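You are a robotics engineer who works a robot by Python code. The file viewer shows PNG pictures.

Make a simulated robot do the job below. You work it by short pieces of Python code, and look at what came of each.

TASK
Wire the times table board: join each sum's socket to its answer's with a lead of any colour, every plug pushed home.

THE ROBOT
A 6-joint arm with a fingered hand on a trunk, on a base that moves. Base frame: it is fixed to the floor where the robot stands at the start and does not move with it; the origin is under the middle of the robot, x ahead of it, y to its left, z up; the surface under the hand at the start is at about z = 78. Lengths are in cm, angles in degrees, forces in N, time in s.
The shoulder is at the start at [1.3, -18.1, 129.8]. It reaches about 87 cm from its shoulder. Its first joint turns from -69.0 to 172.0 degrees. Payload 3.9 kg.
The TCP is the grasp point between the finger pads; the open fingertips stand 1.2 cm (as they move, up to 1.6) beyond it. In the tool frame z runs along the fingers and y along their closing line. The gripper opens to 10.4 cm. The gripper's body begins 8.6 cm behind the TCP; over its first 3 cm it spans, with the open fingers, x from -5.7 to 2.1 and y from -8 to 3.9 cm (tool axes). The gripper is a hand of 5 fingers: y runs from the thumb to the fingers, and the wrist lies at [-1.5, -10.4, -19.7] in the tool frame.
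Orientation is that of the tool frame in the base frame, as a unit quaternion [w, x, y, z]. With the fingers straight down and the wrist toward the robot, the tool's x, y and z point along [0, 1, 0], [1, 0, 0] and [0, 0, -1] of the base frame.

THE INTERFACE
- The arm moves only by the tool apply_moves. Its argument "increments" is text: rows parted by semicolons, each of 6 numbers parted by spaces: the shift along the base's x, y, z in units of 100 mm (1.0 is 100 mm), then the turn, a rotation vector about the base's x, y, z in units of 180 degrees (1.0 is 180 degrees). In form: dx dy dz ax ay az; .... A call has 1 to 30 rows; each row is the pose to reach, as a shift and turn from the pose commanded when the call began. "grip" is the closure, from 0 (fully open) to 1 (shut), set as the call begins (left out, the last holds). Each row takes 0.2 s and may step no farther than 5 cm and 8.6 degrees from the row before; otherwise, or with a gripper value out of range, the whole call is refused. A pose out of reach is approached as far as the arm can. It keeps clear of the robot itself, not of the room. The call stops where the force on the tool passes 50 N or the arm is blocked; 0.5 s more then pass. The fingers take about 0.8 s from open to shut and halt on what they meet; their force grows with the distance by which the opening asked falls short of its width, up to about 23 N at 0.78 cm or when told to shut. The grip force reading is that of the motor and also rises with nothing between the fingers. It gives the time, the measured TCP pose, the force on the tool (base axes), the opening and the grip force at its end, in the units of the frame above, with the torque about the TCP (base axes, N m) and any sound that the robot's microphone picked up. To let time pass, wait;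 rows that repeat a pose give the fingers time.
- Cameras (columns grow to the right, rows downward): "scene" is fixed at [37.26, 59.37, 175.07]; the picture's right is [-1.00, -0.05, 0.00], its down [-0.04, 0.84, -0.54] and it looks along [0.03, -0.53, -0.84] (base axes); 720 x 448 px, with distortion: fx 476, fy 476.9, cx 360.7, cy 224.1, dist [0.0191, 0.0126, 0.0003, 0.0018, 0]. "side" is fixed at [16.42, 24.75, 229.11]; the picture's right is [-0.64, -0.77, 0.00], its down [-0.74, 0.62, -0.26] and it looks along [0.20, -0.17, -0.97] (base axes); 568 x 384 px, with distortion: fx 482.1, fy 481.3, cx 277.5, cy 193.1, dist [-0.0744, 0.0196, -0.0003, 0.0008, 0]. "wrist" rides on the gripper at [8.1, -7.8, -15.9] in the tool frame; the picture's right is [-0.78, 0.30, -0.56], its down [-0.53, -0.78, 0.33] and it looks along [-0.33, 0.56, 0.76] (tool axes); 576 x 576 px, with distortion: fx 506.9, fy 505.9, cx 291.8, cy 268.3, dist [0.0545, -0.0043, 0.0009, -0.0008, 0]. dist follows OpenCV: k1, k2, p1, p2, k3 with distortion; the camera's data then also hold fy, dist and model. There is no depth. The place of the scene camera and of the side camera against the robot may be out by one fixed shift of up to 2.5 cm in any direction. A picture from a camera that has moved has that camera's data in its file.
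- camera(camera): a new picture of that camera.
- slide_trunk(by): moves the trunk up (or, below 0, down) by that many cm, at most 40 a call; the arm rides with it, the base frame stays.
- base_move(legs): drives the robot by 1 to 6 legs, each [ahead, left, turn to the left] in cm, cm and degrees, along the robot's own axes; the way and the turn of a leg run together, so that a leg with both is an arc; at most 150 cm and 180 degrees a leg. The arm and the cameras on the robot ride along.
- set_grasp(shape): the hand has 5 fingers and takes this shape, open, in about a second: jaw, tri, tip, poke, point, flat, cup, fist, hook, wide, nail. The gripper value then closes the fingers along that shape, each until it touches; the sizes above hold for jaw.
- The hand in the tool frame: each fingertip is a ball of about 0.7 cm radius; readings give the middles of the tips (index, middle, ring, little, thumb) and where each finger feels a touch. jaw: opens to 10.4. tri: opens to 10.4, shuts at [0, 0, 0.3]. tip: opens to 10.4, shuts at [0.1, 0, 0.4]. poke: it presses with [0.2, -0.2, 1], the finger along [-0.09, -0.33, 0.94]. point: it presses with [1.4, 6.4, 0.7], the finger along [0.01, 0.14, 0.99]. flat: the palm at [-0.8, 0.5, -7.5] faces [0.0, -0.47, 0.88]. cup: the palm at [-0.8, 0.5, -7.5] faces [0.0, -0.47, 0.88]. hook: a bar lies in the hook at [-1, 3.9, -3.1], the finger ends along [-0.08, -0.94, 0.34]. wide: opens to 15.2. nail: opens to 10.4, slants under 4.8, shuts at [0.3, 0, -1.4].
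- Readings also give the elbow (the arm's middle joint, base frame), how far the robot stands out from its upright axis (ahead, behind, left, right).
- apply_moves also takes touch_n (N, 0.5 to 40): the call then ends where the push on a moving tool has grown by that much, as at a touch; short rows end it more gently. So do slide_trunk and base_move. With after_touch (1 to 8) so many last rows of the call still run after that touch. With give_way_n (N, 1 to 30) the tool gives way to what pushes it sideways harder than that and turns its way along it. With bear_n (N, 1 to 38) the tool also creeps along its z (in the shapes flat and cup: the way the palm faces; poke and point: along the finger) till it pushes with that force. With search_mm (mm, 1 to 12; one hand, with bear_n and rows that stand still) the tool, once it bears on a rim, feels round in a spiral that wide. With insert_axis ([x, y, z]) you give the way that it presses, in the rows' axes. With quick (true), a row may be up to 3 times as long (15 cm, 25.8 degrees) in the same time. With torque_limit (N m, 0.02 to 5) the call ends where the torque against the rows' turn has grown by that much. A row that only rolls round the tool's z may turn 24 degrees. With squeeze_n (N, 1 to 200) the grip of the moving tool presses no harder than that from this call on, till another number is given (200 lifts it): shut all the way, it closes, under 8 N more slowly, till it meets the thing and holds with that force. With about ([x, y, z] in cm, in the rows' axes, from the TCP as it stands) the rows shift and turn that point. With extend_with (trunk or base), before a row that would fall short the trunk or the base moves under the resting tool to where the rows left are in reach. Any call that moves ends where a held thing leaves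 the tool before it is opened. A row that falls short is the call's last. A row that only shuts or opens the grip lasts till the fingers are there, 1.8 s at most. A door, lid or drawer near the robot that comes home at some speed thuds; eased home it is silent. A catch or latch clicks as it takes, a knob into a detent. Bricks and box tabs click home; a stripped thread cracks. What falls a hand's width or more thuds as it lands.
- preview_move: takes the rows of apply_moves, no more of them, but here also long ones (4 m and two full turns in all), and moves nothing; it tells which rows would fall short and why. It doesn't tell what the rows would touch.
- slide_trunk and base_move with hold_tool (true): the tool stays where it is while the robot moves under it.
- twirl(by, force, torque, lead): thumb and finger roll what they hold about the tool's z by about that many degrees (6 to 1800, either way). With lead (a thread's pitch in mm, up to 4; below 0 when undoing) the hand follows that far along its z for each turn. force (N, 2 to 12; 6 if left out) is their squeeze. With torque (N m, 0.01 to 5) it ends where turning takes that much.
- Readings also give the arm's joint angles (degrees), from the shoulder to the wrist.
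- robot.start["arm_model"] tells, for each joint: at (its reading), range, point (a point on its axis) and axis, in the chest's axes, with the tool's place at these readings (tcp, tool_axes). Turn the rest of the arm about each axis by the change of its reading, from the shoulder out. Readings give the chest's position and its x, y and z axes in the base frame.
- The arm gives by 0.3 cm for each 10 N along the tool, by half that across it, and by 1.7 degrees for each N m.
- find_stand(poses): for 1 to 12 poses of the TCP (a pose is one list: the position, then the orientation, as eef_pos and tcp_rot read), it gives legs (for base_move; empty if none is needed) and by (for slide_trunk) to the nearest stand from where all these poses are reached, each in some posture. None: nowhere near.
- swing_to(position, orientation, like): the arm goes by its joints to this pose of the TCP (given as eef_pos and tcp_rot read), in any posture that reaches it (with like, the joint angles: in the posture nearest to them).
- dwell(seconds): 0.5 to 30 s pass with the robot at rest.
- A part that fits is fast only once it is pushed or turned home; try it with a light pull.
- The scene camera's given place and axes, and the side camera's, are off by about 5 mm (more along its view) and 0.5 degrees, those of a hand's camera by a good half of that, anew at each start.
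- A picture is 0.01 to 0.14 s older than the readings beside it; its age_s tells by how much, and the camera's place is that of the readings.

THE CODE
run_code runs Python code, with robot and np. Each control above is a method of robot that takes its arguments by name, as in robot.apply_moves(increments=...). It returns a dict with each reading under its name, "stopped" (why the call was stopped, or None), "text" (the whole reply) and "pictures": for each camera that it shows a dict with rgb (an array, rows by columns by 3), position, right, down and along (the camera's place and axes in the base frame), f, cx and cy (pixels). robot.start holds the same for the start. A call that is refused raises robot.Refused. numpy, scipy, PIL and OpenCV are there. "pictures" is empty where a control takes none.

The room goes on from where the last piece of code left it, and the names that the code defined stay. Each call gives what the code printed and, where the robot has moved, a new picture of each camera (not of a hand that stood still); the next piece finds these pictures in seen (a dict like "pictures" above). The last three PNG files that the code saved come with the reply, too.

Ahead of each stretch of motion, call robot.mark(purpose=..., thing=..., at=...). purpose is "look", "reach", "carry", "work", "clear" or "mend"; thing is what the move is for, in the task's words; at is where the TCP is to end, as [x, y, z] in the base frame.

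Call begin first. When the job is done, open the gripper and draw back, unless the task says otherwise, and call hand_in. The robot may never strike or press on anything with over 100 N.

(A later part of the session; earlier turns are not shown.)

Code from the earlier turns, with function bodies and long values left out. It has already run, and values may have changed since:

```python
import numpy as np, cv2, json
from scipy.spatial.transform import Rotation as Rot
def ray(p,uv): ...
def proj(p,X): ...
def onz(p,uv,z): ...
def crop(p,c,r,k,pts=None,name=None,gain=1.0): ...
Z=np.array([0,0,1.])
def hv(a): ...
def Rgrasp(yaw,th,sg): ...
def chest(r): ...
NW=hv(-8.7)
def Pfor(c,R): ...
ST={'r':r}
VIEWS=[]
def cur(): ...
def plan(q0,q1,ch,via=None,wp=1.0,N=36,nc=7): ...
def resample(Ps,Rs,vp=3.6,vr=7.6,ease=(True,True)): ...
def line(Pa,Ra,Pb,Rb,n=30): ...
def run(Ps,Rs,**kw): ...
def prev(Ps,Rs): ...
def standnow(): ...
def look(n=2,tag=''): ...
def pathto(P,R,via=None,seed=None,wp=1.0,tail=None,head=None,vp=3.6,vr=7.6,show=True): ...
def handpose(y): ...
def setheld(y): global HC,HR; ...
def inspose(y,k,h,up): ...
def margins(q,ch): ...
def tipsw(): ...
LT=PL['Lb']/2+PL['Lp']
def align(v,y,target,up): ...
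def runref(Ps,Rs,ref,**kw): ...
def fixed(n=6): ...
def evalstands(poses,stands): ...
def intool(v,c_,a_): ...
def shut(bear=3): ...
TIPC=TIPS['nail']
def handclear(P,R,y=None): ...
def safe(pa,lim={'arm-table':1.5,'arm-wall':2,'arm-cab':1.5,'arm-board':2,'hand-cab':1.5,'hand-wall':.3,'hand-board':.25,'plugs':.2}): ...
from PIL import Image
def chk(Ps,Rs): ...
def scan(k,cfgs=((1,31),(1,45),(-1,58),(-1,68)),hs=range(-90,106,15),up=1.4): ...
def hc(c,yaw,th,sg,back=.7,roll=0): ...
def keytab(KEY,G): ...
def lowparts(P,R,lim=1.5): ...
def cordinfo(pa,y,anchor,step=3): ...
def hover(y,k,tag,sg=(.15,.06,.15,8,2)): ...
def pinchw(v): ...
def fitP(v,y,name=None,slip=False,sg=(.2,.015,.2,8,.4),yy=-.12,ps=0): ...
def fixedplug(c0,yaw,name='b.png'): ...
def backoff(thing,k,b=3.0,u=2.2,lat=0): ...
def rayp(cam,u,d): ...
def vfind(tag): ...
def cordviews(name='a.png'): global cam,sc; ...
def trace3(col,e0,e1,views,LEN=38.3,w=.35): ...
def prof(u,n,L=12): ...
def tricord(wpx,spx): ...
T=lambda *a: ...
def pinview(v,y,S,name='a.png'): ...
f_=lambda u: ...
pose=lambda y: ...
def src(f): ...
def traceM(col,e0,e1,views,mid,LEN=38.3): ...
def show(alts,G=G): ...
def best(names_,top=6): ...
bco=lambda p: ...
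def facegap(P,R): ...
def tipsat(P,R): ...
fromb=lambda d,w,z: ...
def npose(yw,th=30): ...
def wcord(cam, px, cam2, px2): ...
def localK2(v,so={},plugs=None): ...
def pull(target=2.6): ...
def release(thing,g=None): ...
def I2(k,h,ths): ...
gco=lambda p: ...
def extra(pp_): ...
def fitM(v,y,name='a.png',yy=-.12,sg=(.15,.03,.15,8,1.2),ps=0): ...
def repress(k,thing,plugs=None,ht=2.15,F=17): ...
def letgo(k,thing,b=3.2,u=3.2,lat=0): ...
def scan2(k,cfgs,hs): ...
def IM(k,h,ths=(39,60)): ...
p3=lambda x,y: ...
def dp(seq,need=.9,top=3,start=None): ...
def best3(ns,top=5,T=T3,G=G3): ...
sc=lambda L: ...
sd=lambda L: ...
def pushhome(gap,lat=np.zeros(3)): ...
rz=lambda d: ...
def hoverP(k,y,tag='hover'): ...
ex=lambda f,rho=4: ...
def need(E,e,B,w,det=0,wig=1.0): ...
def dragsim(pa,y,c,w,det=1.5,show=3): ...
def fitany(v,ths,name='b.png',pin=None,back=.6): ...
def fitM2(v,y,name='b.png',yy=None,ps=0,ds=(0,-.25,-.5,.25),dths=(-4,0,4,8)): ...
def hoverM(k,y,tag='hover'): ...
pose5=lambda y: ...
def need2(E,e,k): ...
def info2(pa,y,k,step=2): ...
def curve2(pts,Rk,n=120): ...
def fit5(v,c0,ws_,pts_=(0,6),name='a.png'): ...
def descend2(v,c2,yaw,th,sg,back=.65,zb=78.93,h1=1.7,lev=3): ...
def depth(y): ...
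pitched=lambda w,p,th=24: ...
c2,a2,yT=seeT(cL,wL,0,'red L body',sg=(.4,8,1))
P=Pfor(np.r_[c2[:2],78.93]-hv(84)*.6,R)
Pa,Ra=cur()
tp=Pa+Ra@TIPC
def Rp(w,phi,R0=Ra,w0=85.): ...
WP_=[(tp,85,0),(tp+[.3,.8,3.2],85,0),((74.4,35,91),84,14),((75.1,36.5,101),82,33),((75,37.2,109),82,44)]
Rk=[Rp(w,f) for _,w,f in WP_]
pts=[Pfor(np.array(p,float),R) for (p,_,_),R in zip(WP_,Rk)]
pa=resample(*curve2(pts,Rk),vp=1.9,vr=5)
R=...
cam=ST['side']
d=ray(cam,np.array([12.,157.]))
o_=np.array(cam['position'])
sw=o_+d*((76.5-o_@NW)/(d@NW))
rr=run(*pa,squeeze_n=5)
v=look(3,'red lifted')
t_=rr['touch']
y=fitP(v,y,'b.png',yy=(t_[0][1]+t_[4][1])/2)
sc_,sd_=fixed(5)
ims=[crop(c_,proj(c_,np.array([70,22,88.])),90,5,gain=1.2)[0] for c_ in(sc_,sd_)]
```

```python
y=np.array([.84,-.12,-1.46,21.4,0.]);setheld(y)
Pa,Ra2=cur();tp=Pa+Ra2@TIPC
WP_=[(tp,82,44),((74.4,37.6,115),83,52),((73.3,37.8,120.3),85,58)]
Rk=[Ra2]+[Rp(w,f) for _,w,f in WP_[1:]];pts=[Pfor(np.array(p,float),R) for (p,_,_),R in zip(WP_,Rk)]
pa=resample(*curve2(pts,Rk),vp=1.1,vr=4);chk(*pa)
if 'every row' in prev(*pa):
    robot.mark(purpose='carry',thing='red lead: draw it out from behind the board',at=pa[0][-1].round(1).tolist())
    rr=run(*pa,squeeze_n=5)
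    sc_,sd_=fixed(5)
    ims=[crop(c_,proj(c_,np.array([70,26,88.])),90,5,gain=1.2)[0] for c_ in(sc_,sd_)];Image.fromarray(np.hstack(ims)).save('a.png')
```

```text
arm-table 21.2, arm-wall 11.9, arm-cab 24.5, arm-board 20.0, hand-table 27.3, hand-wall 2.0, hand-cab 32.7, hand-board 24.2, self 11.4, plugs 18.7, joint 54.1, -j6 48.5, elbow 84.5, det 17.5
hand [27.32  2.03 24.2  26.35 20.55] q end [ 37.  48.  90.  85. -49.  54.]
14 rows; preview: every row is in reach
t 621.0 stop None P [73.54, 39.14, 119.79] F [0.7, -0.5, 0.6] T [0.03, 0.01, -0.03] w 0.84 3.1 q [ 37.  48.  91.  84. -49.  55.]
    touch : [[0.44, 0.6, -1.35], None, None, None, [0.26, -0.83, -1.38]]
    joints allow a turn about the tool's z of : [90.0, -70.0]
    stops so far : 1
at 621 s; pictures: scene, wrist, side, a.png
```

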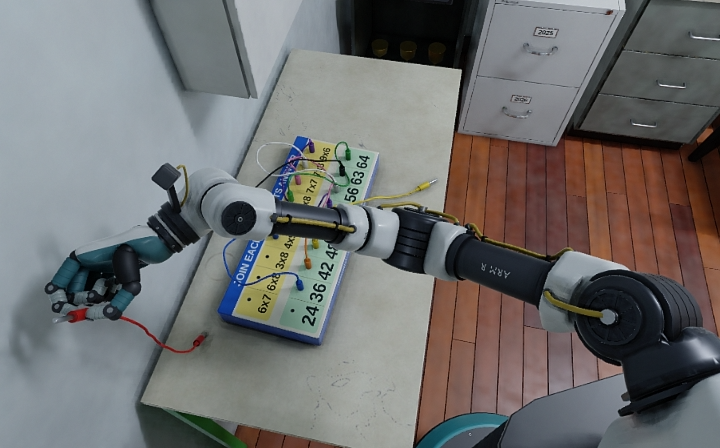

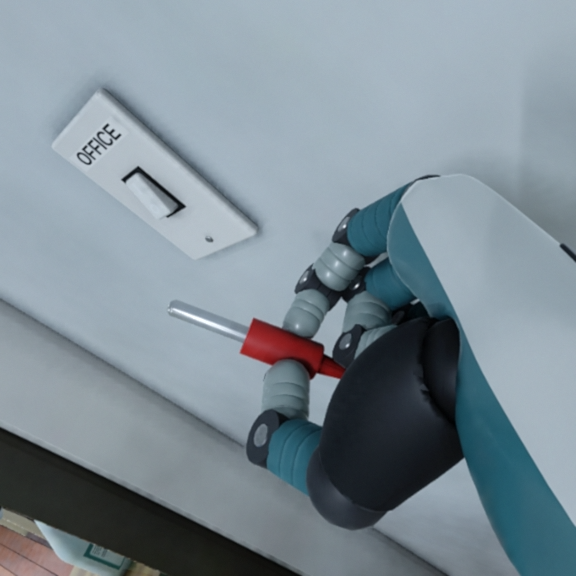

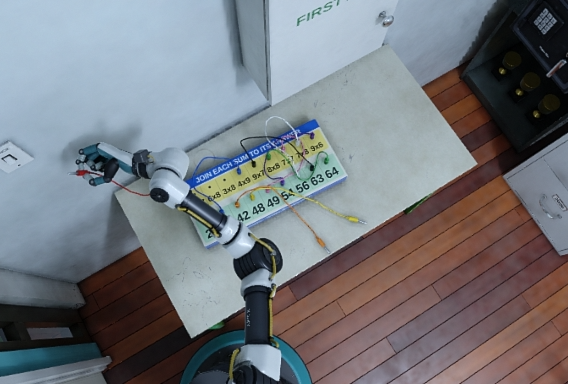

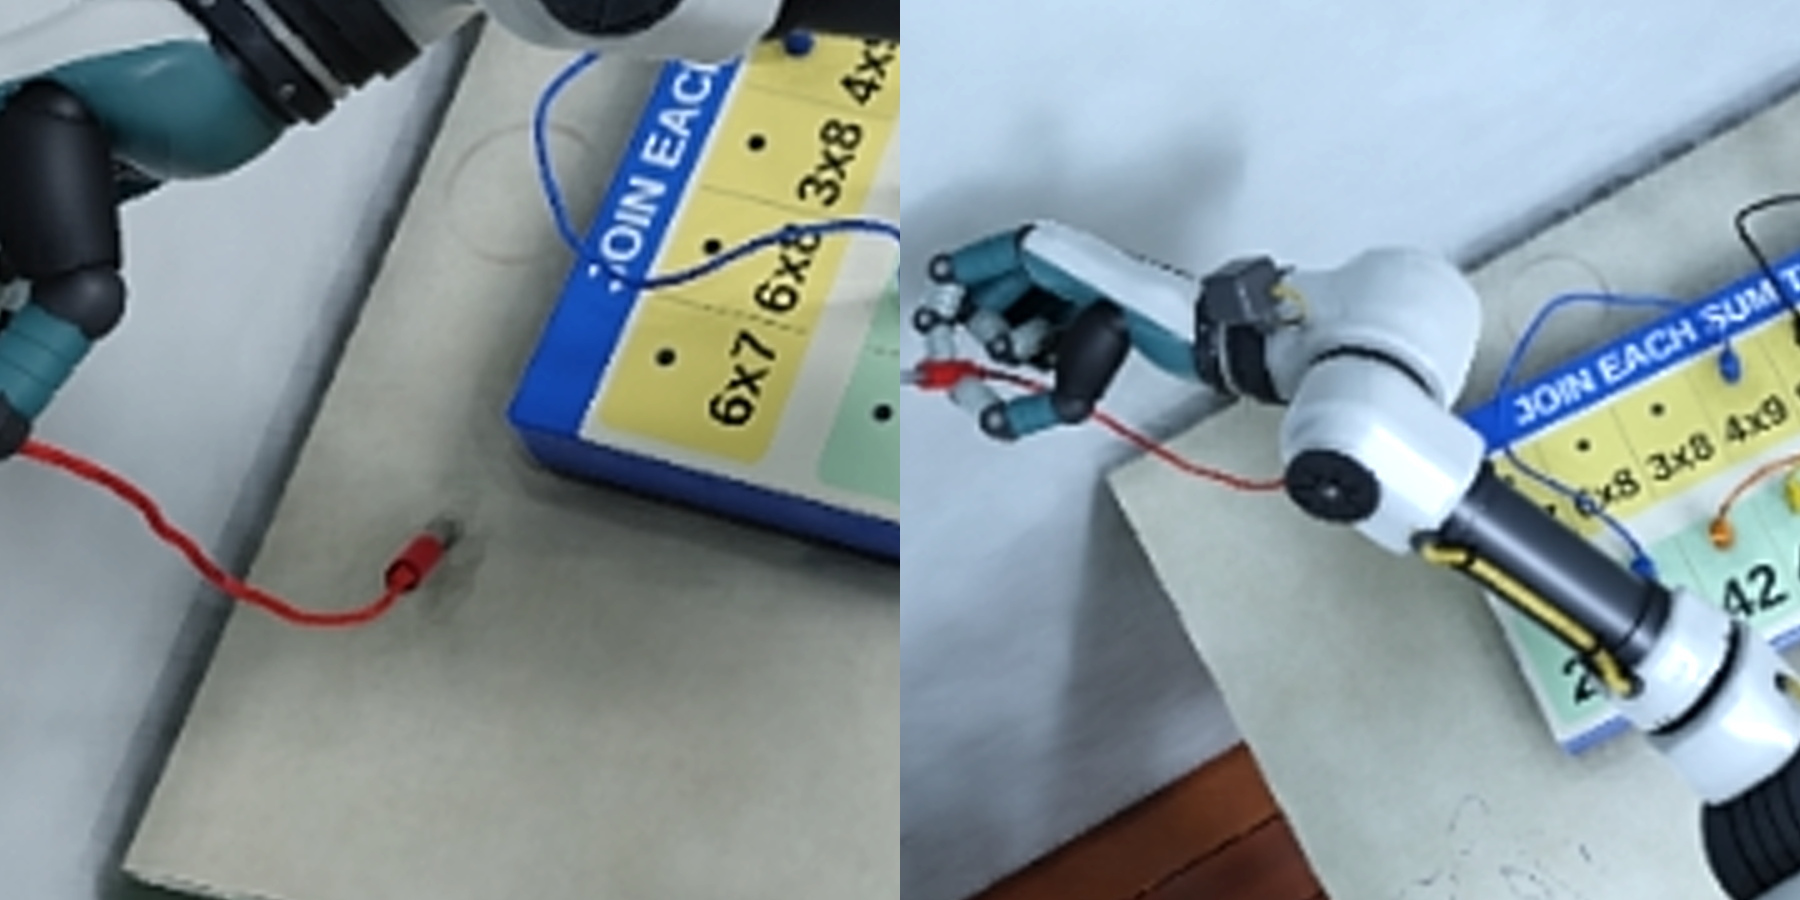

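```python
T_=onz(sc_,proj(sc_,np.array([70,26,88.])).round()-90+np.array([449,530])/5,78.4);print('R tip',T_)
Pa,Ra2=cur();tp=Pa+Ra2@TIPC
def mk_(h,W):
    Ph,Rh=inspose(y,9,h,.9)
    Rk=[Ra2]+[Rp(w,f) for _,w,f in W]+[Rh,Rh];pts=[Pa]+[Pfor(np.array(p,float),R) for (p,_,_),R in zip(W,Rk[1:])]+[Ph+Z*1.8-hv(h)*.5,Ph]
    Ps=[];Rs=[]
    P1,R1=curve2(pts,Rk,200)
    return resample(P1,R1,vp=2.2,vr=6.5)
W=[((69.3,39.6,115.5),100,48),((61,39.5,108),124,36),((54,37.5,98),138,12),((50,33.5,92),140,-25),((51,27,91.5),136,-66)]
for h in(-50,):
    pa=mk_(h,W);chk(*pa);prev(*pa);c_,a_=handpose(y)
    for p,R,q in list(zip(*pa,ST['qs']))[::2]:
        E=p+R@(c_-a_*1.35);print(p.round(1),'d tip %.1f'%np.linalg.norm(E-T_),'exit',(-R@a_).round(2),handclear(p,R).round(1),q.round(),margins(q[None],chest(ST['r']))[0,[8,13]].round(1))
```

```text
R tip [72.85 25.91 78.4 ]
arm-table 7.5, arm-wall 12.2, arm-cab 23.9, arm-board 10.6, hand-table 5.9, hand-wall 4.0, hand-cab 32.6, hand-board 0.9, self 9.3, plugs 3.5, joint 15.5, -j6 19.3, elbow 84.9, det -1.9
hand [6.91 4.03 5.21 3.48 3.09] q end [-23.  38. 106. -43. -38.  11.]
34 rows; preview: would fall short: row 18, 19, 20, 21, 22, 23, 24, 25, 26, 27, 28, 29, 30 (row 18: the arm can't take that pose from this posture; short by 0.5 cm and 3.0 degrees; another posture of the arm reaches the last pose; with extend_with the robot looks for a place from which the rows are in reach)
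[ 73.1  39.4 119.2] d tip 42.4 exit [-0.03 -0.53 -0.85] [37.   4.  32.7 33.  27.7] [ 37.  48.  89.  87. -51.  51.] [12.5 18.1]
[ 70.8  40.6 116.5] d tip 40.4 exit [ 0.05 -0.6  -0.8 ] [34.8  6.1 31.2 31.7 26.5] [ 37.  49.  88.  93. -58.  42.] [12.5 20.2]
[ 67.7  40.9 113.4] d tip 38.0 exit [ 0.17 -0.66 -0.73] [32.3  8.6 29.3 29.8 24.6] [ 36.  49.  86.  99. -66.  31.] [12.7 22. ]
[ 64.4  40.8 110.7] d tip 36.1 exit [ 0.3  -0.67 -0.68] [29.9 11.  27.3 27.7 22.6] [ 35.  50.  85. 105. -73.  22.] [12.8 23.2]
[ 61.1  40.6 107.7] d tip 34.4 exit [ 0.42 -0.66 -0.62] [27.5 13.3 25.2 25.6 20.7] [ 33.  51.  85. 107. -80.  14.] [12.8 24. ]
[ 58.4  40.2 104.3] d tip 32.5 exit [ 0.53 -0.66 -0.54] [24.7 15.3 22.5 23.5 18.7] [ 29.  51.  87. 106. -84.   8.] [12.8 23.8]
[ 56.   39.4 100.7] d tip 30.7 exit [ 0.63 -0.65 -0.42] [21.9 17.5 19.7 21.2 16.7] [ 23.  53.  92. 105. -83.   0.] [13.  22.1]
[53.9 38.2 97.1] d tip 29.2 exit [ 0.71 -0.65 -0.26] [19.4 19.7 16.4 19.2 15.4] [ 15.  56.  99. 101. -78.  -6.] [13.5 18.4]
[52.  36.7 93.9] d tip 28.2 exit [ 0.75 -0.66 -0.04] [16.4 22.3 13.  17.9 14.8] [  4.  63. 109.  95. -66. -10.] [14.4 11.7]
[50.8 35.2 91.5] d tip 27.7 exit [ 0.75 -0.64  0.19] [14.1 24.7 10.3 16.1 14.8] [-12.  75. 119.  86. -46.  -8.] [15.5  4. ]
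[50.3 33.4 90.6] d tip 27.5 exit [ 0.7  -0.59  0.4 ] [13.2 26.5  9.1 14.8 14.1] [-28.  88. 126.  65. -27.   6.] [15.9 -0.6]
[50.5 31.4 90.6] d tip 27.2 exit [ 0.61 -0.52  0.6 ] [13.1 27.4  8.4 13.5 13.2] [-39.  92. 127.  30. -24.  29.] [15.9 -1.9]
[51.  29.1 90.6] d tip 26.7 exit [ 0.48 -0.44  0.76] [12.9 27.7  7.9 11.8 11.5] [-40.  81. 128.   9. -33.  31.] [15.6 -1.2]
[51.8 26.8 90.6] d tip 26.0 exit [ 0.33 -0.32  0.89] [12.8 27.6  7.7 10.1  9.7] [-44.  79. 124. -18. -39.  45.] [15.7 -1.4]
[52.9 24.4 90.6] d tip 25.1 exit [ 0.18 -0.19  0.97] [12.5 26.2  7.5  8.1  7.6] [-33.  55. 122. -20. -45.  16.] [13.4  3.3]
[54.6 22.1 90.5] d tip 23.7 exit [ 0.04 -0.04  1.  ] [ 9.8 24.   7.2  5.9  5.1] [-26.  41. 114. -35. -43.   7.] [10.1  7.4]
[55.7 20.7 89.2] d tip 22.2 exit [ 0. -0.  1.] [ 7.4 22.6  5.7  3.9  3.2] [-24.  39. 108. -42. -39.  11.] [9.5 8.9]
at 621 s; pictures: scene, wrist, side
```

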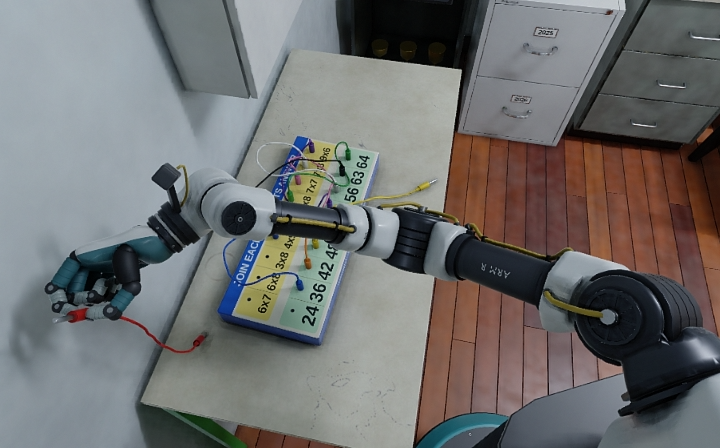

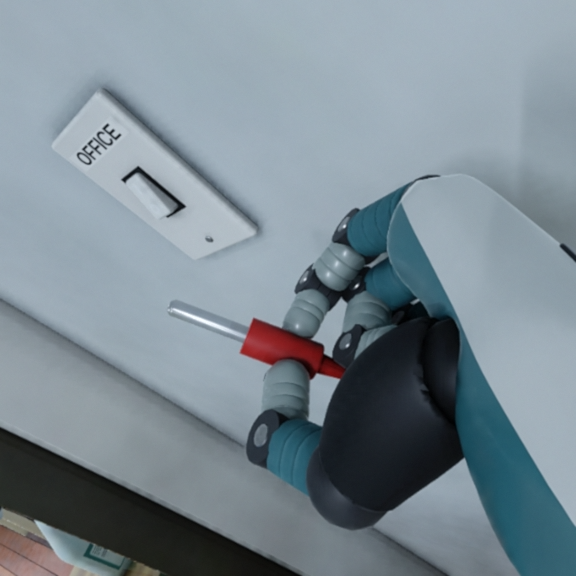

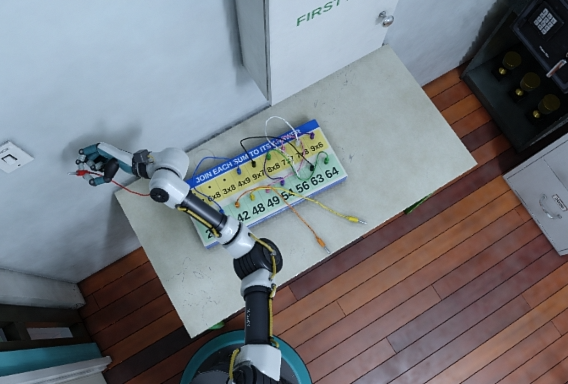

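```python
ch=chest(ST['r'])
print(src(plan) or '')
for pos in((46,38,92),(50,36,90),(55,35,90),(58,32,91)):
    print(pos)
    for f in(15,0,-20,-40,-60,-80):
        out=[]
        for w in(110,125,140,155,170):
            R=Rp(w,f);P=Pfor(np.array(pos,float),R);sc1,q1=evalstands([(P,R)],[tuple(standnow())]);out.append('%4.1f'%sc1[0,0]+('(%3.0f %3.0f %4.0f %4.0f)'%tuple(q1[0,0][[0,1,3,5]])))
        print('  %4d'%f,' '.join(out))
```

```text
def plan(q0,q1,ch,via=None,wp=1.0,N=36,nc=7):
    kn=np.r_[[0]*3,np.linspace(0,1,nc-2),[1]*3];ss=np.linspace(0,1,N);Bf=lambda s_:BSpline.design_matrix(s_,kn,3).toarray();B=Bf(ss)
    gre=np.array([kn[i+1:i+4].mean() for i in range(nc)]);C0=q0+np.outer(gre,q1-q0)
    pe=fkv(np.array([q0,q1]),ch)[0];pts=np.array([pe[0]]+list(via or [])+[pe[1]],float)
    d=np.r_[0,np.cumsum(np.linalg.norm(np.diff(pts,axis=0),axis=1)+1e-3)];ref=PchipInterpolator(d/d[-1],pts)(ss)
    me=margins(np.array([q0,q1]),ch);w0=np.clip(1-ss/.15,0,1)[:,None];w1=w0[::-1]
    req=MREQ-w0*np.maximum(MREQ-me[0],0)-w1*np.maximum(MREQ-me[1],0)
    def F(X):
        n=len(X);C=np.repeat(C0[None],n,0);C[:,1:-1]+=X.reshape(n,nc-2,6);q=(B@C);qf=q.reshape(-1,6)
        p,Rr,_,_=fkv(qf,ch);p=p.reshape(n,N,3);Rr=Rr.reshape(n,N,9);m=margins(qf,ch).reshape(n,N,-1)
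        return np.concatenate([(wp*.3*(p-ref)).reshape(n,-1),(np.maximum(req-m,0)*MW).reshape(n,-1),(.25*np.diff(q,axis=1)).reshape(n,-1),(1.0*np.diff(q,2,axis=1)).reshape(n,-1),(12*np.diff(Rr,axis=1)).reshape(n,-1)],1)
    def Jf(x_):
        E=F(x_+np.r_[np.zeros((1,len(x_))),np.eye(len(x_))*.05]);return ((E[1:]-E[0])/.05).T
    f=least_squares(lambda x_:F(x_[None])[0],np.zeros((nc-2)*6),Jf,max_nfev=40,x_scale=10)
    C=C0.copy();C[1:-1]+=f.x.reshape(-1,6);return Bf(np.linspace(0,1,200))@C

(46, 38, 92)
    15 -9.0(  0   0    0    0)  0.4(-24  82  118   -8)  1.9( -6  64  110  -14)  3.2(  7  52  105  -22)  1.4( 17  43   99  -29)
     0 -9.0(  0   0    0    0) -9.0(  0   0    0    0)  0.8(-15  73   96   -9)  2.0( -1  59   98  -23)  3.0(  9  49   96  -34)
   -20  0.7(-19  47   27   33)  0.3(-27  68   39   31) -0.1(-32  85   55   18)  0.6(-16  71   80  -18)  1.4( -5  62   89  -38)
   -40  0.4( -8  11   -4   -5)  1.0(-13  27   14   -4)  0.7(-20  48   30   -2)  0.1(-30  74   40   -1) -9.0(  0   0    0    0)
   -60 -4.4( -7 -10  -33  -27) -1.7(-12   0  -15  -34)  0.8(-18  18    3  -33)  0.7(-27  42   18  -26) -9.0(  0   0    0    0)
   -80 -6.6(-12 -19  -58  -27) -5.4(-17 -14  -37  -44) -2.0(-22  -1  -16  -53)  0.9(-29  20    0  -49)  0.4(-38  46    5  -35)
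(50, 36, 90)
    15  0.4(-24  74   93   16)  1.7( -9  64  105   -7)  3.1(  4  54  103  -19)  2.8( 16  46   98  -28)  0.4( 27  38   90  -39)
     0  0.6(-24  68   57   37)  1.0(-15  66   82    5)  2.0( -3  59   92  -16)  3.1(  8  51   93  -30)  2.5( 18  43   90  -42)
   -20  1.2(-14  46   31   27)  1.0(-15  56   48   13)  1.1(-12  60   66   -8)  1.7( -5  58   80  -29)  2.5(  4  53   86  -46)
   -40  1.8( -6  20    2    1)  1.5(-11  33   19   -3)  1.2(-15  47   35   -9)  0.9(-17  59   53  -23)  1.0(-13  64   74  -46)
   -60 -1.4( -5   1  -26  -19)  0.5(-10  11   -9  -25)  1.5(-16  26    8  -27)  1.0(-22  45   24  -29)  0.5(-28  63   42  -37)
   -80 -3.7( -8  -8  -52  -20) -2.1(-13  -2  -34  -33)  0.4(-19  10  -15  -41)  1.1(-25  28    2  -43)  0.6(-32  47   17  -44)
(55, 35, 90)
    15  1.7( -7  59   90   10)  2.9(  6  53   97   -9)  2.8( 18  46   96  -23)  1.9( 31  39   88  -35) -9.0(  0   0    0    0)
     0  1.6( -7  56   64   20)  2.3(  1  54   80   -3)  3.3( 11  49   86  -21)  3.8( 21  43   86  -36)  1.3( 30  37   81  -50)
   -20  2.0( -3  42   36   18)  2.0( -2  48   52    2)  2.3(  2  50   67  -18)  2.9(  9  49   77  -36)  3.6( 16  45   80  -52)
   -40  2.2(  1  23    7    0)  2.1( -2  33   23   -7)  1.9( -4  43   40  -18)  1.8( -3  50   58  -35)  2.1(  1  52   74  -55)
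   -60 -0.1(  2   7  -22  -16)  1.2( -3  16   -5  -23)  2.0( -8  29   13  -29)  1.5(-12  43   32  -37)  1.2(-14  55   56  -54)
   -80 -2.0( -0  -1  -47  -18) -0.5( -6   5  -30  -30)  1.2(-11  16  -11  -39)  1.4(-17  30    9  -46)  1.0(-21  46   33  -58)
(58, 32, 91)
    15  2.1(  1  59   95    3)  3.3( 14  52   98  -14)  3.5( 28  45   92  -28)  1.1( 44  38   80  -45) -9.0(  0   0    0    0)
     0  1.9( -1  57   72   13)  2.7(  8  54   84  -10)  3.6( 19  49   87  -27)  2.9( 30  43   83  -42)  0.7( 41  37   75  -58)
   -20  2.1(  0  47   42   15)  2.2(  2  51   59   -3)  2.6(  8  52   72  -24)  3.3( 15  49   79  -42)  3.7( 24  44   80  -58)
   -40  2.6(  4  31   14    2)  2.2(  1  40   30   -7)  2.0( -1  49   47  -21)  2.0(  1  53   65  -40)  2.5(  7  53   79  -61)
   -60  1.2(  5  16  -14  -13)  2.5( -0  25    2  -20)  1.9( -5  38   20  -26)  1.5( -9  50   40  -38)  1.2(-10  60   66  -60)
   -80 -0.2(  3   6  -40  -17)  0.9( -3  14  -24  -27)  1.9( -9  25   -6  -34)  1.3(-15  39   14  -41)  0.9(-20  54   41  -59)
at 621 s; pictures: none, as the robot has not moved
```

```python
Pa,Ra2=cur()
W=[((68.5,39.3,119.6),98,56),((61,40.2,113.5),120,47),((53,40.2,104),142,32),((48,39,94.5),158,10)]
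Rk=[Ra2]+[Rp(w,f) for _,w,f in W];pts=[Pa]+[Pfor(np.array(p,float),R) for (p,_,_),R in zip(W,Rk[1:])]
pa=resample(*curve2(pts,Rk,200),vp=1.9,vr=5.5);chk(*pa);ok='every row' in prev(*pa);c_,a_=handpose(y)
for p,R,q in list(zip(*pa,ST['qs']))[::3]:
    E=p+R@(c_-a_*1.35);print(p.round(1),'d tip %.1f'%np.linalg.norm(E-T_),'exit',(-R@a_).round(2),handclear(p,R).round(1),q.round(),margins(q[None],chest(ST['r']))[0,[8,13]].round(1))
m=margins(ST['qs'],chest(ST['r'])).min(0)
if ok and m[10]>4 and m[13]>5:
    robot.mark(purpose='carry',thing='red lead to the 24 socket',at=pa[0][-1].round(1).tolist())
    rr=run(*pa,squeeze_n=5)
    sc_,sd_=fixed(5)
    ims=[crop(c_,proj(c_,np.array([62,30,84.])),90,5,gain=1.2)[0] for c_ in(sc_,sd_)];Image.fromarray(np.hstack(ims)).save('a.png')
```

```text
arm-table 20.8, arm-wall 12.9, arm-cab 23.9, arm-board 18.3, hand-table 15.6, hand-wall 4.2, hand-cab 32.5, hand-board 13.1, self 12.4, plugs 12.8, joint 23.5, -j6 49.6, elbow 87.9, det 17.4
hand [15.62  4.19 13.12 17.72 14.84] q end [ 12.  51. 103. 101. -89. -20.]
24 rows; preview: every row is in reach
[ 72.9  39.4 119.8] d tip 42.8 exit [-0.03 -0.51 -0.86] [37.4  4.2 33.  33.1 28. ] [ 37.  49.  90.  88. -50.  52.] [12.6 17.5]
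[ 68.2  40.7 119.1] d tip 42.8 exit [ 0.08 -0.53 -0.84] [36.9  8.4 32.7 32.4 27.4] [ 35.  53.  91. 103. -56.  42.] [13.2 17.8]
[ 63.7  41.2 116.1] d tip 41.0 exit [ 0.22 -0.56 -0.8 ] [34.3 11.8 30.7 30.2 25.4] [ 33.  55.  89. 113. -66.  30.] [13.4 20.2]
[ 59.8  41.4 112.2] d tip 38.7 exit [ 0.35 -0.57 -0.74] [31.  14.4 28.  27.6 22.9] [ 32.  54.  88. 117. -76.  21.] [13.3 22.3]
[ 56.1  41.3 108.2] d tip 36.7 exit [ 0.49 -0.56 -0.67] [27.5 16.8 25.3 25.  20.5] [ 29.  53.  89. 117. -83.  12.] [13.2 23.3]
[ 52.8  41.  103.8] d tip 35.0 exit [ 0.63 -0.52 -0.57] [23.9 19.4 22.1 22.5 18.3] [ 25.  52.  91. 115. -89.   4.] [13.  23.5]
[50.  40.5 99.1] d tip 33.4 exit [ 0.77 -0.47 -0.43] [20.2 21.4 18.5 20.2 16.5] [ 20.  51.  96. 110. -92.  -6.] [12.7 22.8]
[48.  39.7 94.5] d tip 32.1 exit [ 0.88 -0.39 -0.26] [16.8 23.8 14.2 18.2 15.2] [ 14.  51. 101. 103. -90. -17.] [12.5 20.8]
t 626.9 stop None P [47.58, 39.41, 93.32] F [-0.1, 0.0, -0.4] T [0.01, 0.0, -0.01] w 0.84 2.9 q [ 13.  51. 103. 101. -89. -20.]
    touch : [[0.39, 0.59, -1.37], None, None, None, [0.2, -0.81, -1.41]]
    joints allow a turn about the tool's z of : [70.0, -30.0]
    stops so far : 1
at 627 s; pictures: scene, wrist, side, a.png
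```

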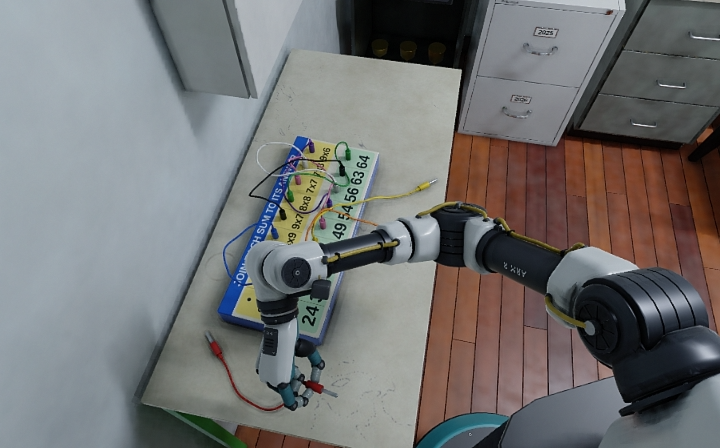

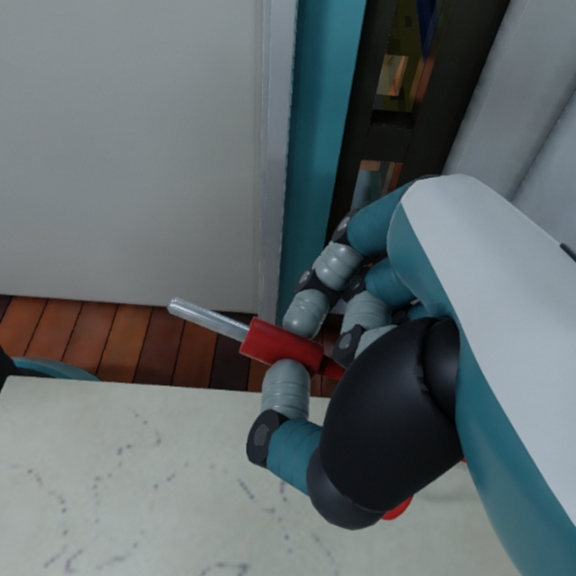

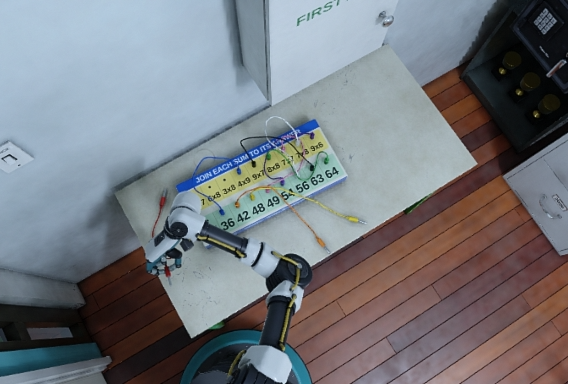

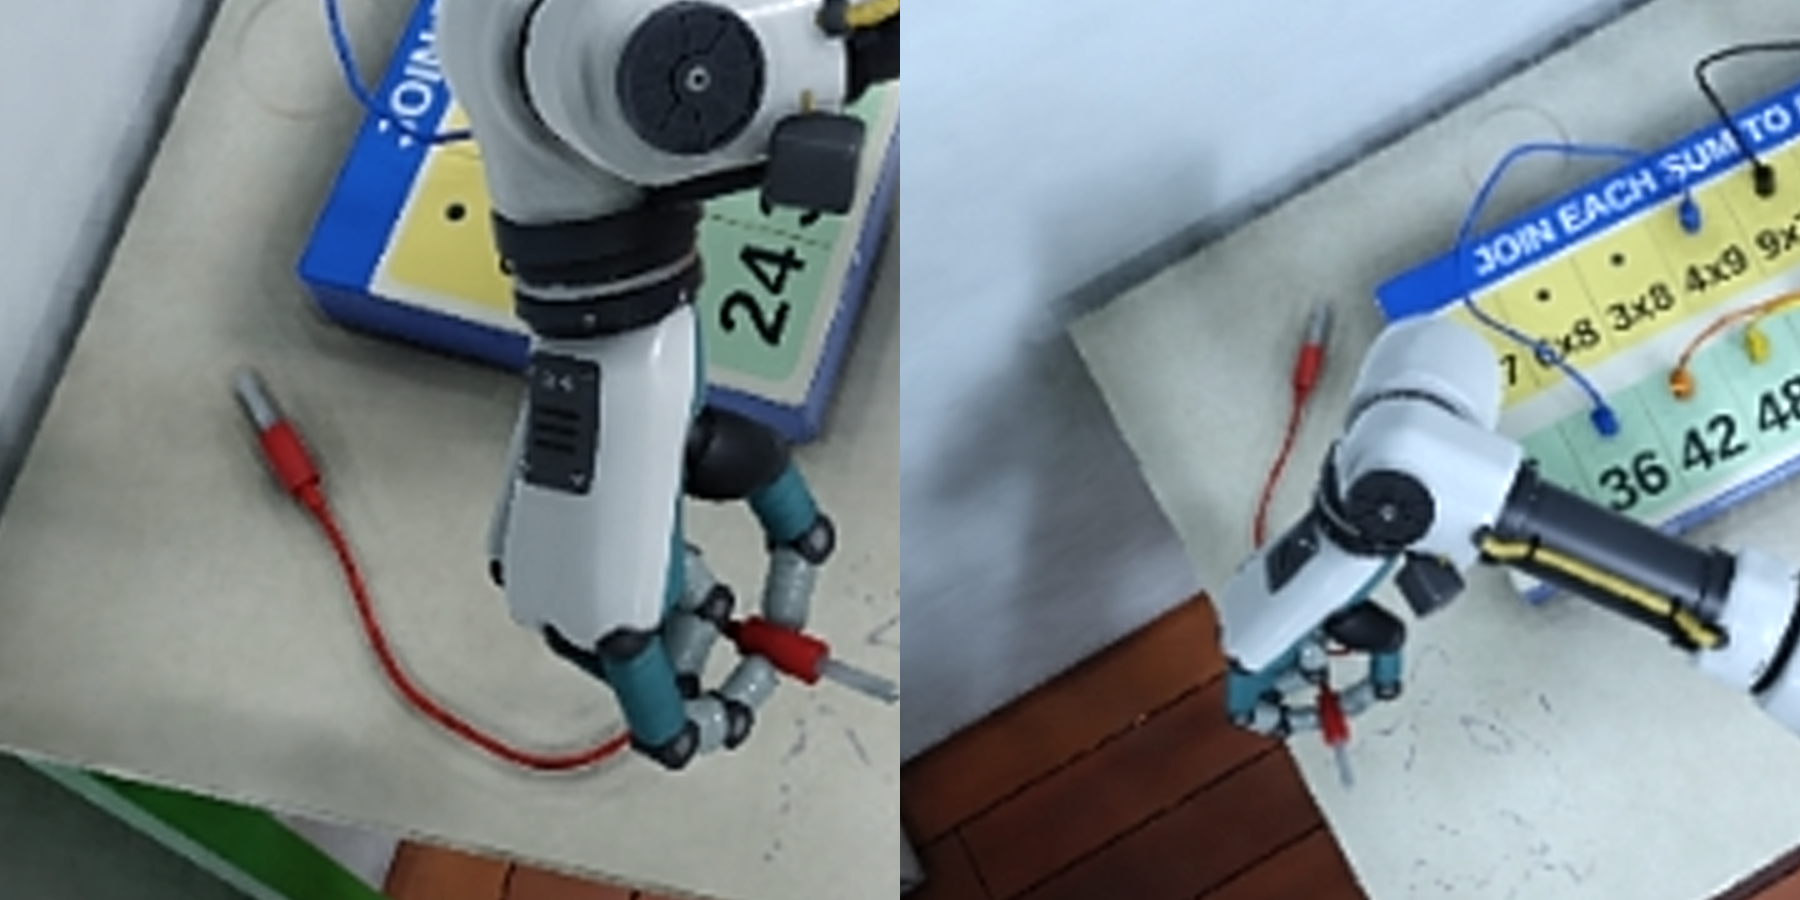

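```python
o_=fixedplug([69.6,29,78.78],-47);crR,wrR=(o_[0][0]+o_[1][0])/2,(o_[0][1]+o_[1][1])/2;print(hc(crR,wrR,42,-1))
v=look(2,'red mid');t_=rr['touch'];y=fitP(v,y,'b.png',yy=(t_[0][1]+t_[4][1])/2);depth(y);setheld(y)
scan2(9,[(1,y[3],2.4),(1,y[3],5)],range(-65,-20,5))
for h in(-55,-45):
    Ph,Rh=inspose(y,9,h,.9)
    pa=pathto(Ph,Rh,tail=Z*1.5,via=[(52,33,91)],vp=2.2,vr=6);print(safe(pa));c_,a_=handpose(y)
    for p,R in list(zip(*pa))[::3]:
        E=p+R@(c_-a_*1.35);print(p.round(1),'exit',(-R@a_).round(2),'tipz %.1f'%(p+R@(c_+a_*LT))[2],handclear(p,R).round(1))
```

```text
scene [70.05 28.98 78.78] -51.1 (79, 0.21, 67.5)
side [70.02 29.05 78.78] -50.9 (72, 0.26, 58.3)
[ 0.19  8.89  2.74 12.22  8.76]
in hand [ 0.83 -0.12 -1.25 21.09 -0.17] (71, 0.73, 42.1) tip [ 4.89 -0.13  0.32]
axis beyond tips 0.01, centre ahead 0.51
24 P 21.091756873203558 -65:1.8 -60:1.8 -55:1.8 -50:1.8 -45:1.8 -40:1.7 -35:1.3 -30:1.0 -25:0.6
24 P 21.091756873203558 -65:3.6 -60:3.5 -55:3.4 -50:3.2 -45:3.0 -40:2.7 -35:2.4 -30:2.1 -25:1.8
q0 [ 13.  51. 102. 101. -90. -21.] q1 [-20.  35. 109. -40. -45.   5.]
arm-table 9.0, arm-wall 19.9, arm-cab 28.9, arm-board 11.9, hand-table 7.4, hand-wall 22.5, hand-cab 36.1, hand-board 2.4, self 8.4, plugs 4.1, joint 18.0, -j6 45.4, elbow 102.2, det 7.5
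[[47.6, 39.4, 93.3], [49.3, 37.6, 92.1], [50.9, 35.6, 91.3], [52.2, 33.4, 90.7], [53.3, 31.0, 90.4], [54.1, 28.5, 90.3], [54.7, 25.7, 90.3], [55.2, 22.8, 90.4]]
22 rows; preview: every row is in reach
True
[47.8 39.2 93.1] exit [ 0.91 -0.38 -0.18] tipz 95.4 [15.6 24.5 13.  17.9 15. ]
[49.5 37.4 92. ] exit [ 0.89 -0.45  0.06] tipz 93.2 [14.5 24.6 11.9 18.1 16.3]
[51.3 35.  91.1] exit [ 0.82 -0.47  0.33] tipz 91.0 [13.5 24.4 10.8 16.1 15.7]
[52.8 32.1 90.5] exit [ 0.67 -0.45  0.59] tipz 89.0 [12.8 24.8  9.2 13.8 13.3]
[54.  28.9 90.3] exit [ 0.46 -0.4   0.79] tipz 87.5 [12.5 24.6  7.9 11.2 10.7]
[54.8 24.9 90.3] exit [ 0.23 -0.28  0.93] tipz 86.5 [12.4 23.8  7.4  8.1  7.5]
[55.4 21.4 90.3] exit [ 0.04 -0.07  1.  ] tipz 85.8 [ 9.9 22.7  7.   5.3  4.3]
[55.5 20.7 88.7] exit [0. 0. 1.] tipz 84.0 [ 6.9 22.5  5.3  3.8  3.4]
q0 [ 13.  51. 102. 101. -90. -21.] q1 [-28.  47. 108. -43. -36.  19.]
arm-table 9.0, arm-wall 19.9, arm-cab 28.9, arm-board 12.0, hand-table 7.4, hand-wall 23.0, hand-cab 35.6, hand-board 2.4, self 10.6, plugs 4.1, joint 17.8, -j6 36.4, elbow 102.2, det 6.6
[[47.6, 39.4, 93.3], [49.3, 37.6, 92.1], [50.9, 35.6, 91.3], [52.2, 33.4, 90.7], [53.3, 31.1, 90.4], [54.3, 28.6, 90.2], [54.9, 25.6, 90.1], [55.3, 22.6, 90.1]]
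22 rows; preview: every row is in reach
True
[47.8 39.2 93.1] exit [ 0.91 -0.38 -0.18] tipz 95.4 [15.6 24.5 13.  17.9 15. ]
[49.5 37.4 92. ] exit [ 0.89 -0.45  0.06] tipz 93.2 [14.5 24.7 11.9 18.2 16.3]
[51.3 35.1 91.1] exit [ 0.81 -0.48  0.34] tipz 90.9 [13.5 24.6 10.8 16.2 15.8]
[52.8 32.3 90.5] exit [ 0.65 -0.47  0.59] tipz 88.9 [12.8 24.9  9.2 13.9 13.4]
[54.2 29.  90.2] exit [ 0.43 -0.43  0.79] tipz 87.4 [12.5 24.6  7.7 11.1 10.7]
[55.  24.8 90.1] exit [ 0.19 -0.3   0.93] tipz 86.3 [12.1 23.7  7.1  7.6  7. ]
[55.6 21.3 90.2] exit [ 0.03 -0.07  1.  ] tipz 85.6 [ 9.5 23.   6.8  4.9  3.9]
[55.7 20.9 88.7] exit [0. 0. 1.] tipz 84.0 [ 6.9 23.   5.3  3.4  3.1]
at 627 s; pictures: scene, wrist, side, b.png
```

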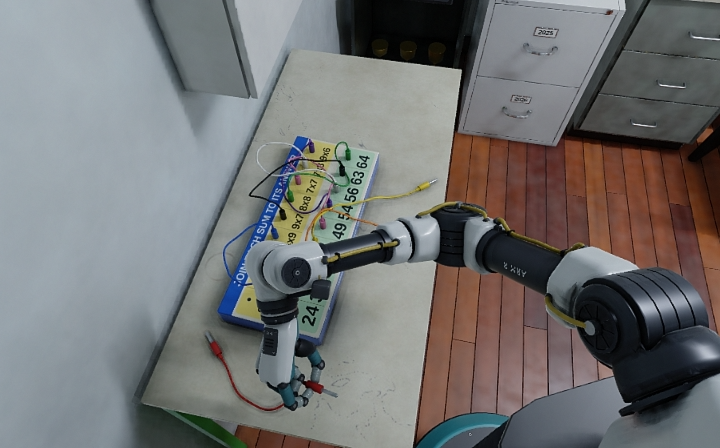

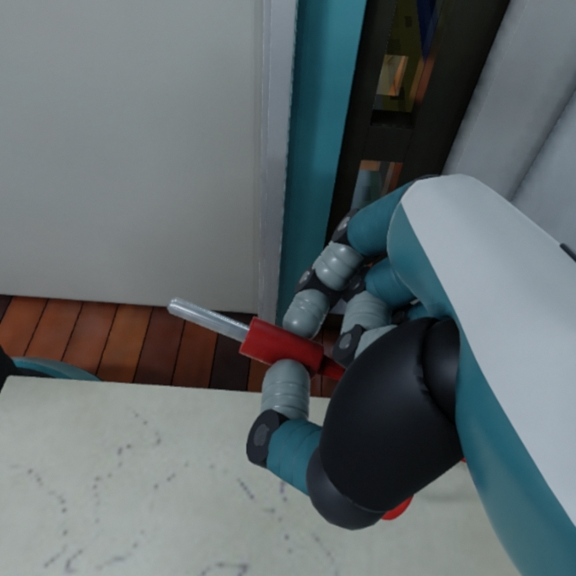

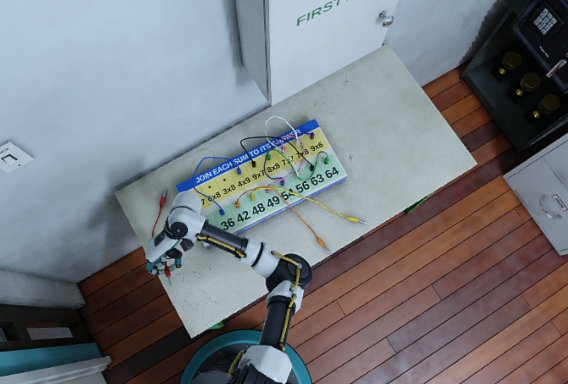

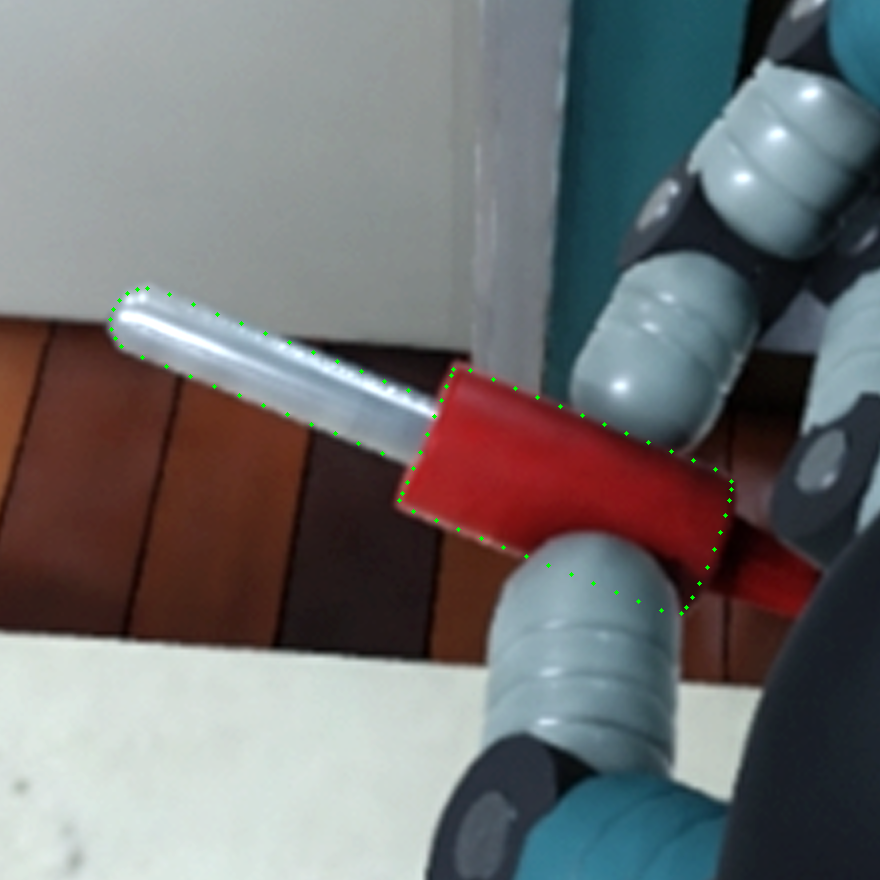

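```python
Ph,Rh=inspose(y,9,-55,.8)
pa=pathto(Ph,Rh,tail=Z*1.5,via=[(52,33,91)],vp=2.2,vr=6,show=False)
if safe(pa):
    robot.mark(purpose='carry',thing='red lead to the 24 socket',at=Ph.round(1).tolist())
    rr=run(*pa,squeeze_n=5)
    v,y,KL=hoverP(9,y);depth(y)
```

```text
22 rows; preview: every row is in reach
t 632.4 stop None P [55.52, 20.86, 88.54] F [0.2, 0.0, -0.9] T [-0.03, 0.06, -0.03] w 0.84 3.0 q [-20.  33. 107. -43. -43.   6.]
    touch : [[0.45, 0.52, -1.34], None, None, None, [0.39, -0.8, -1.4]]
    joints allow a turn about the tool's z of : [170.0, -160.0]
    stops so far : 1
touch [0.45, 0.52, -1.34] [0.39, -0.8, -1.4] mid -0.14 tipsmid -0.15
in hand [ 0.78 -0.11 -1.18 20.33 -0.7 ] (70, 0.27, 50.0) tip [ 4.86 -0.16  0.33]
socket px off {9: [-1.5, -0.2]}
4x9 [-0.2 -0.3] (46, 0.27, 37.8); 36 [-0.4 -1.3] (41, 0.3, 33.5); 
corr [ 0.06 -0.02 -0.06 -0.09  0.02 -0.02] res [[0.5, -0.3], [-0.1, -0.2], [-0.4, 0.5]]
tip-S [-0.17  0.13  0.88] [-0.01  0.01 -1.  ]
axis beyond tips 0.10, centre ahead 0.49
at 632 s; pictures: scene, wrist, side, b.png, a.png
```

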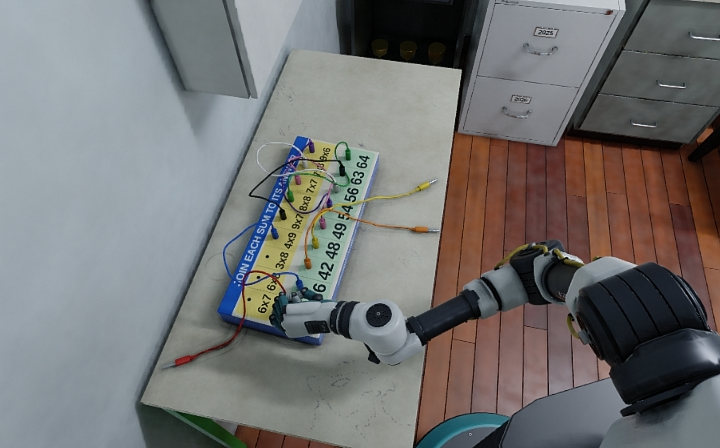

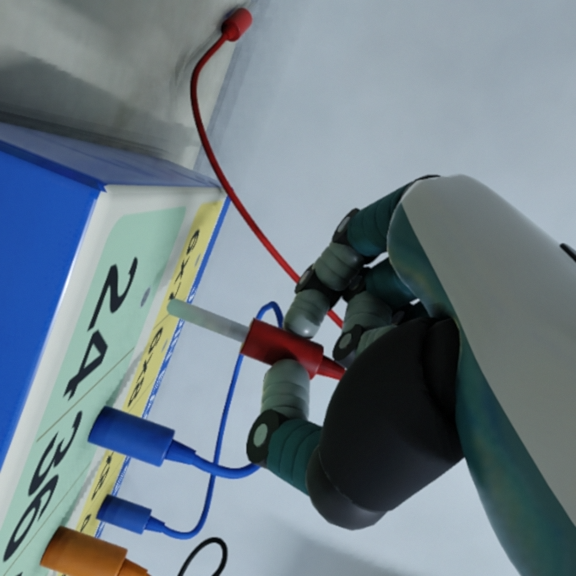

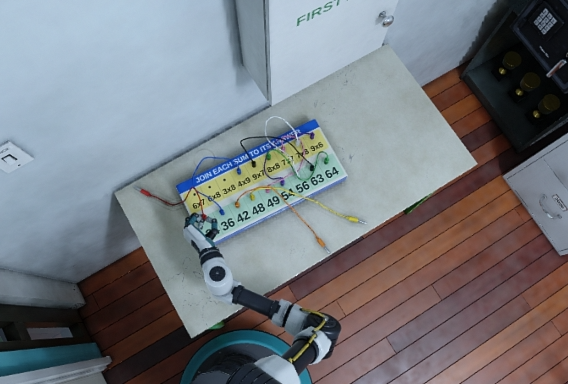

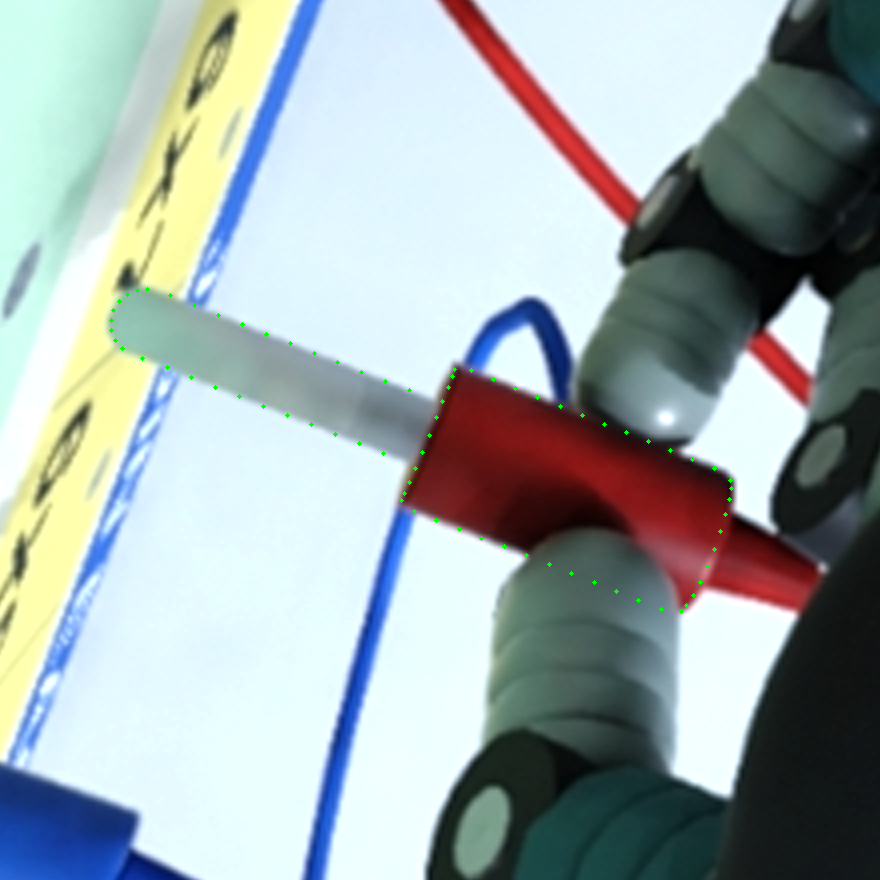

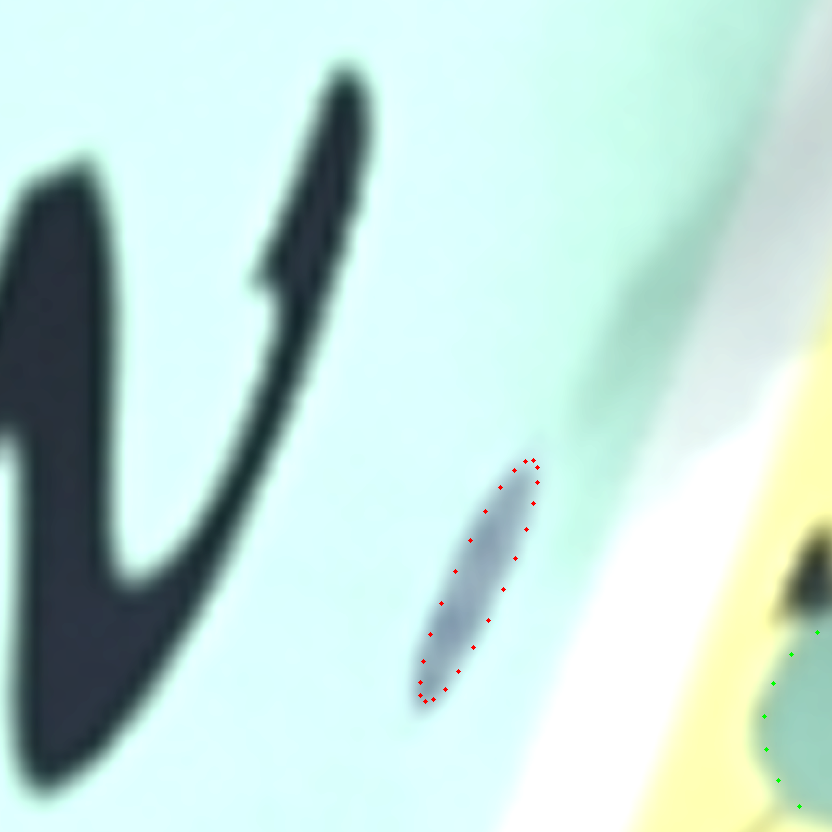

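```python
P,R,ref=align(v,y,KL[9],.3)
robot.mark(purpose='carry',thing='red lead to the 24 socket',at=P.round(1).tolist())
rr=runref(*resample(*line(*ref,P,R),vp=.5,vr=2,ease=(False,True)),ref)
v,y,KL=hoverP(9,y,'low')
```

```text
t 633.2 stop None P [55.45, 20.64, 88.05] F [0.9, 0.8, -0.7] T [0.0, 0.0, 0.02] w 0.84 2.5 q [-20.  32. 105. -46. -42.   8.]
    touch : [[0.34, 0.57, -1.24], None, None, None, [0.32, -0.82, -1.4]]
    joints allow a turn about the tool's z of : [160.0, -160.0]
    stops so far : 1
touch [0.34, 0.57, -1.24] [0.32, -0.82, -1.4] mid -0.12 tipsmid -0.15
in hand [ 0.77 -0.1  -1.16 20.29 -0.56] (69, 0.29, 52.1) tip [ 4.85 -0.14  0.35]
socket px off {9: [-0.4, 1.5]}
4x9 [-0.5  2.5] (46, 0.28, 38.9); 36 [-0.4  3.1] (46, 0.5, 31.3); 
corr [-0.12  0.02  0.03 -0.02 -0.01 -0.07] res [[0.0, 0.3], [0.0, -0.0], [-0.1, -0.3]]
tip-S [ 0.04 -0.16  0.33] [ 0.  0. -1.]
at 633 s; pictures: scene, wrist, side, b.png, a.png
```

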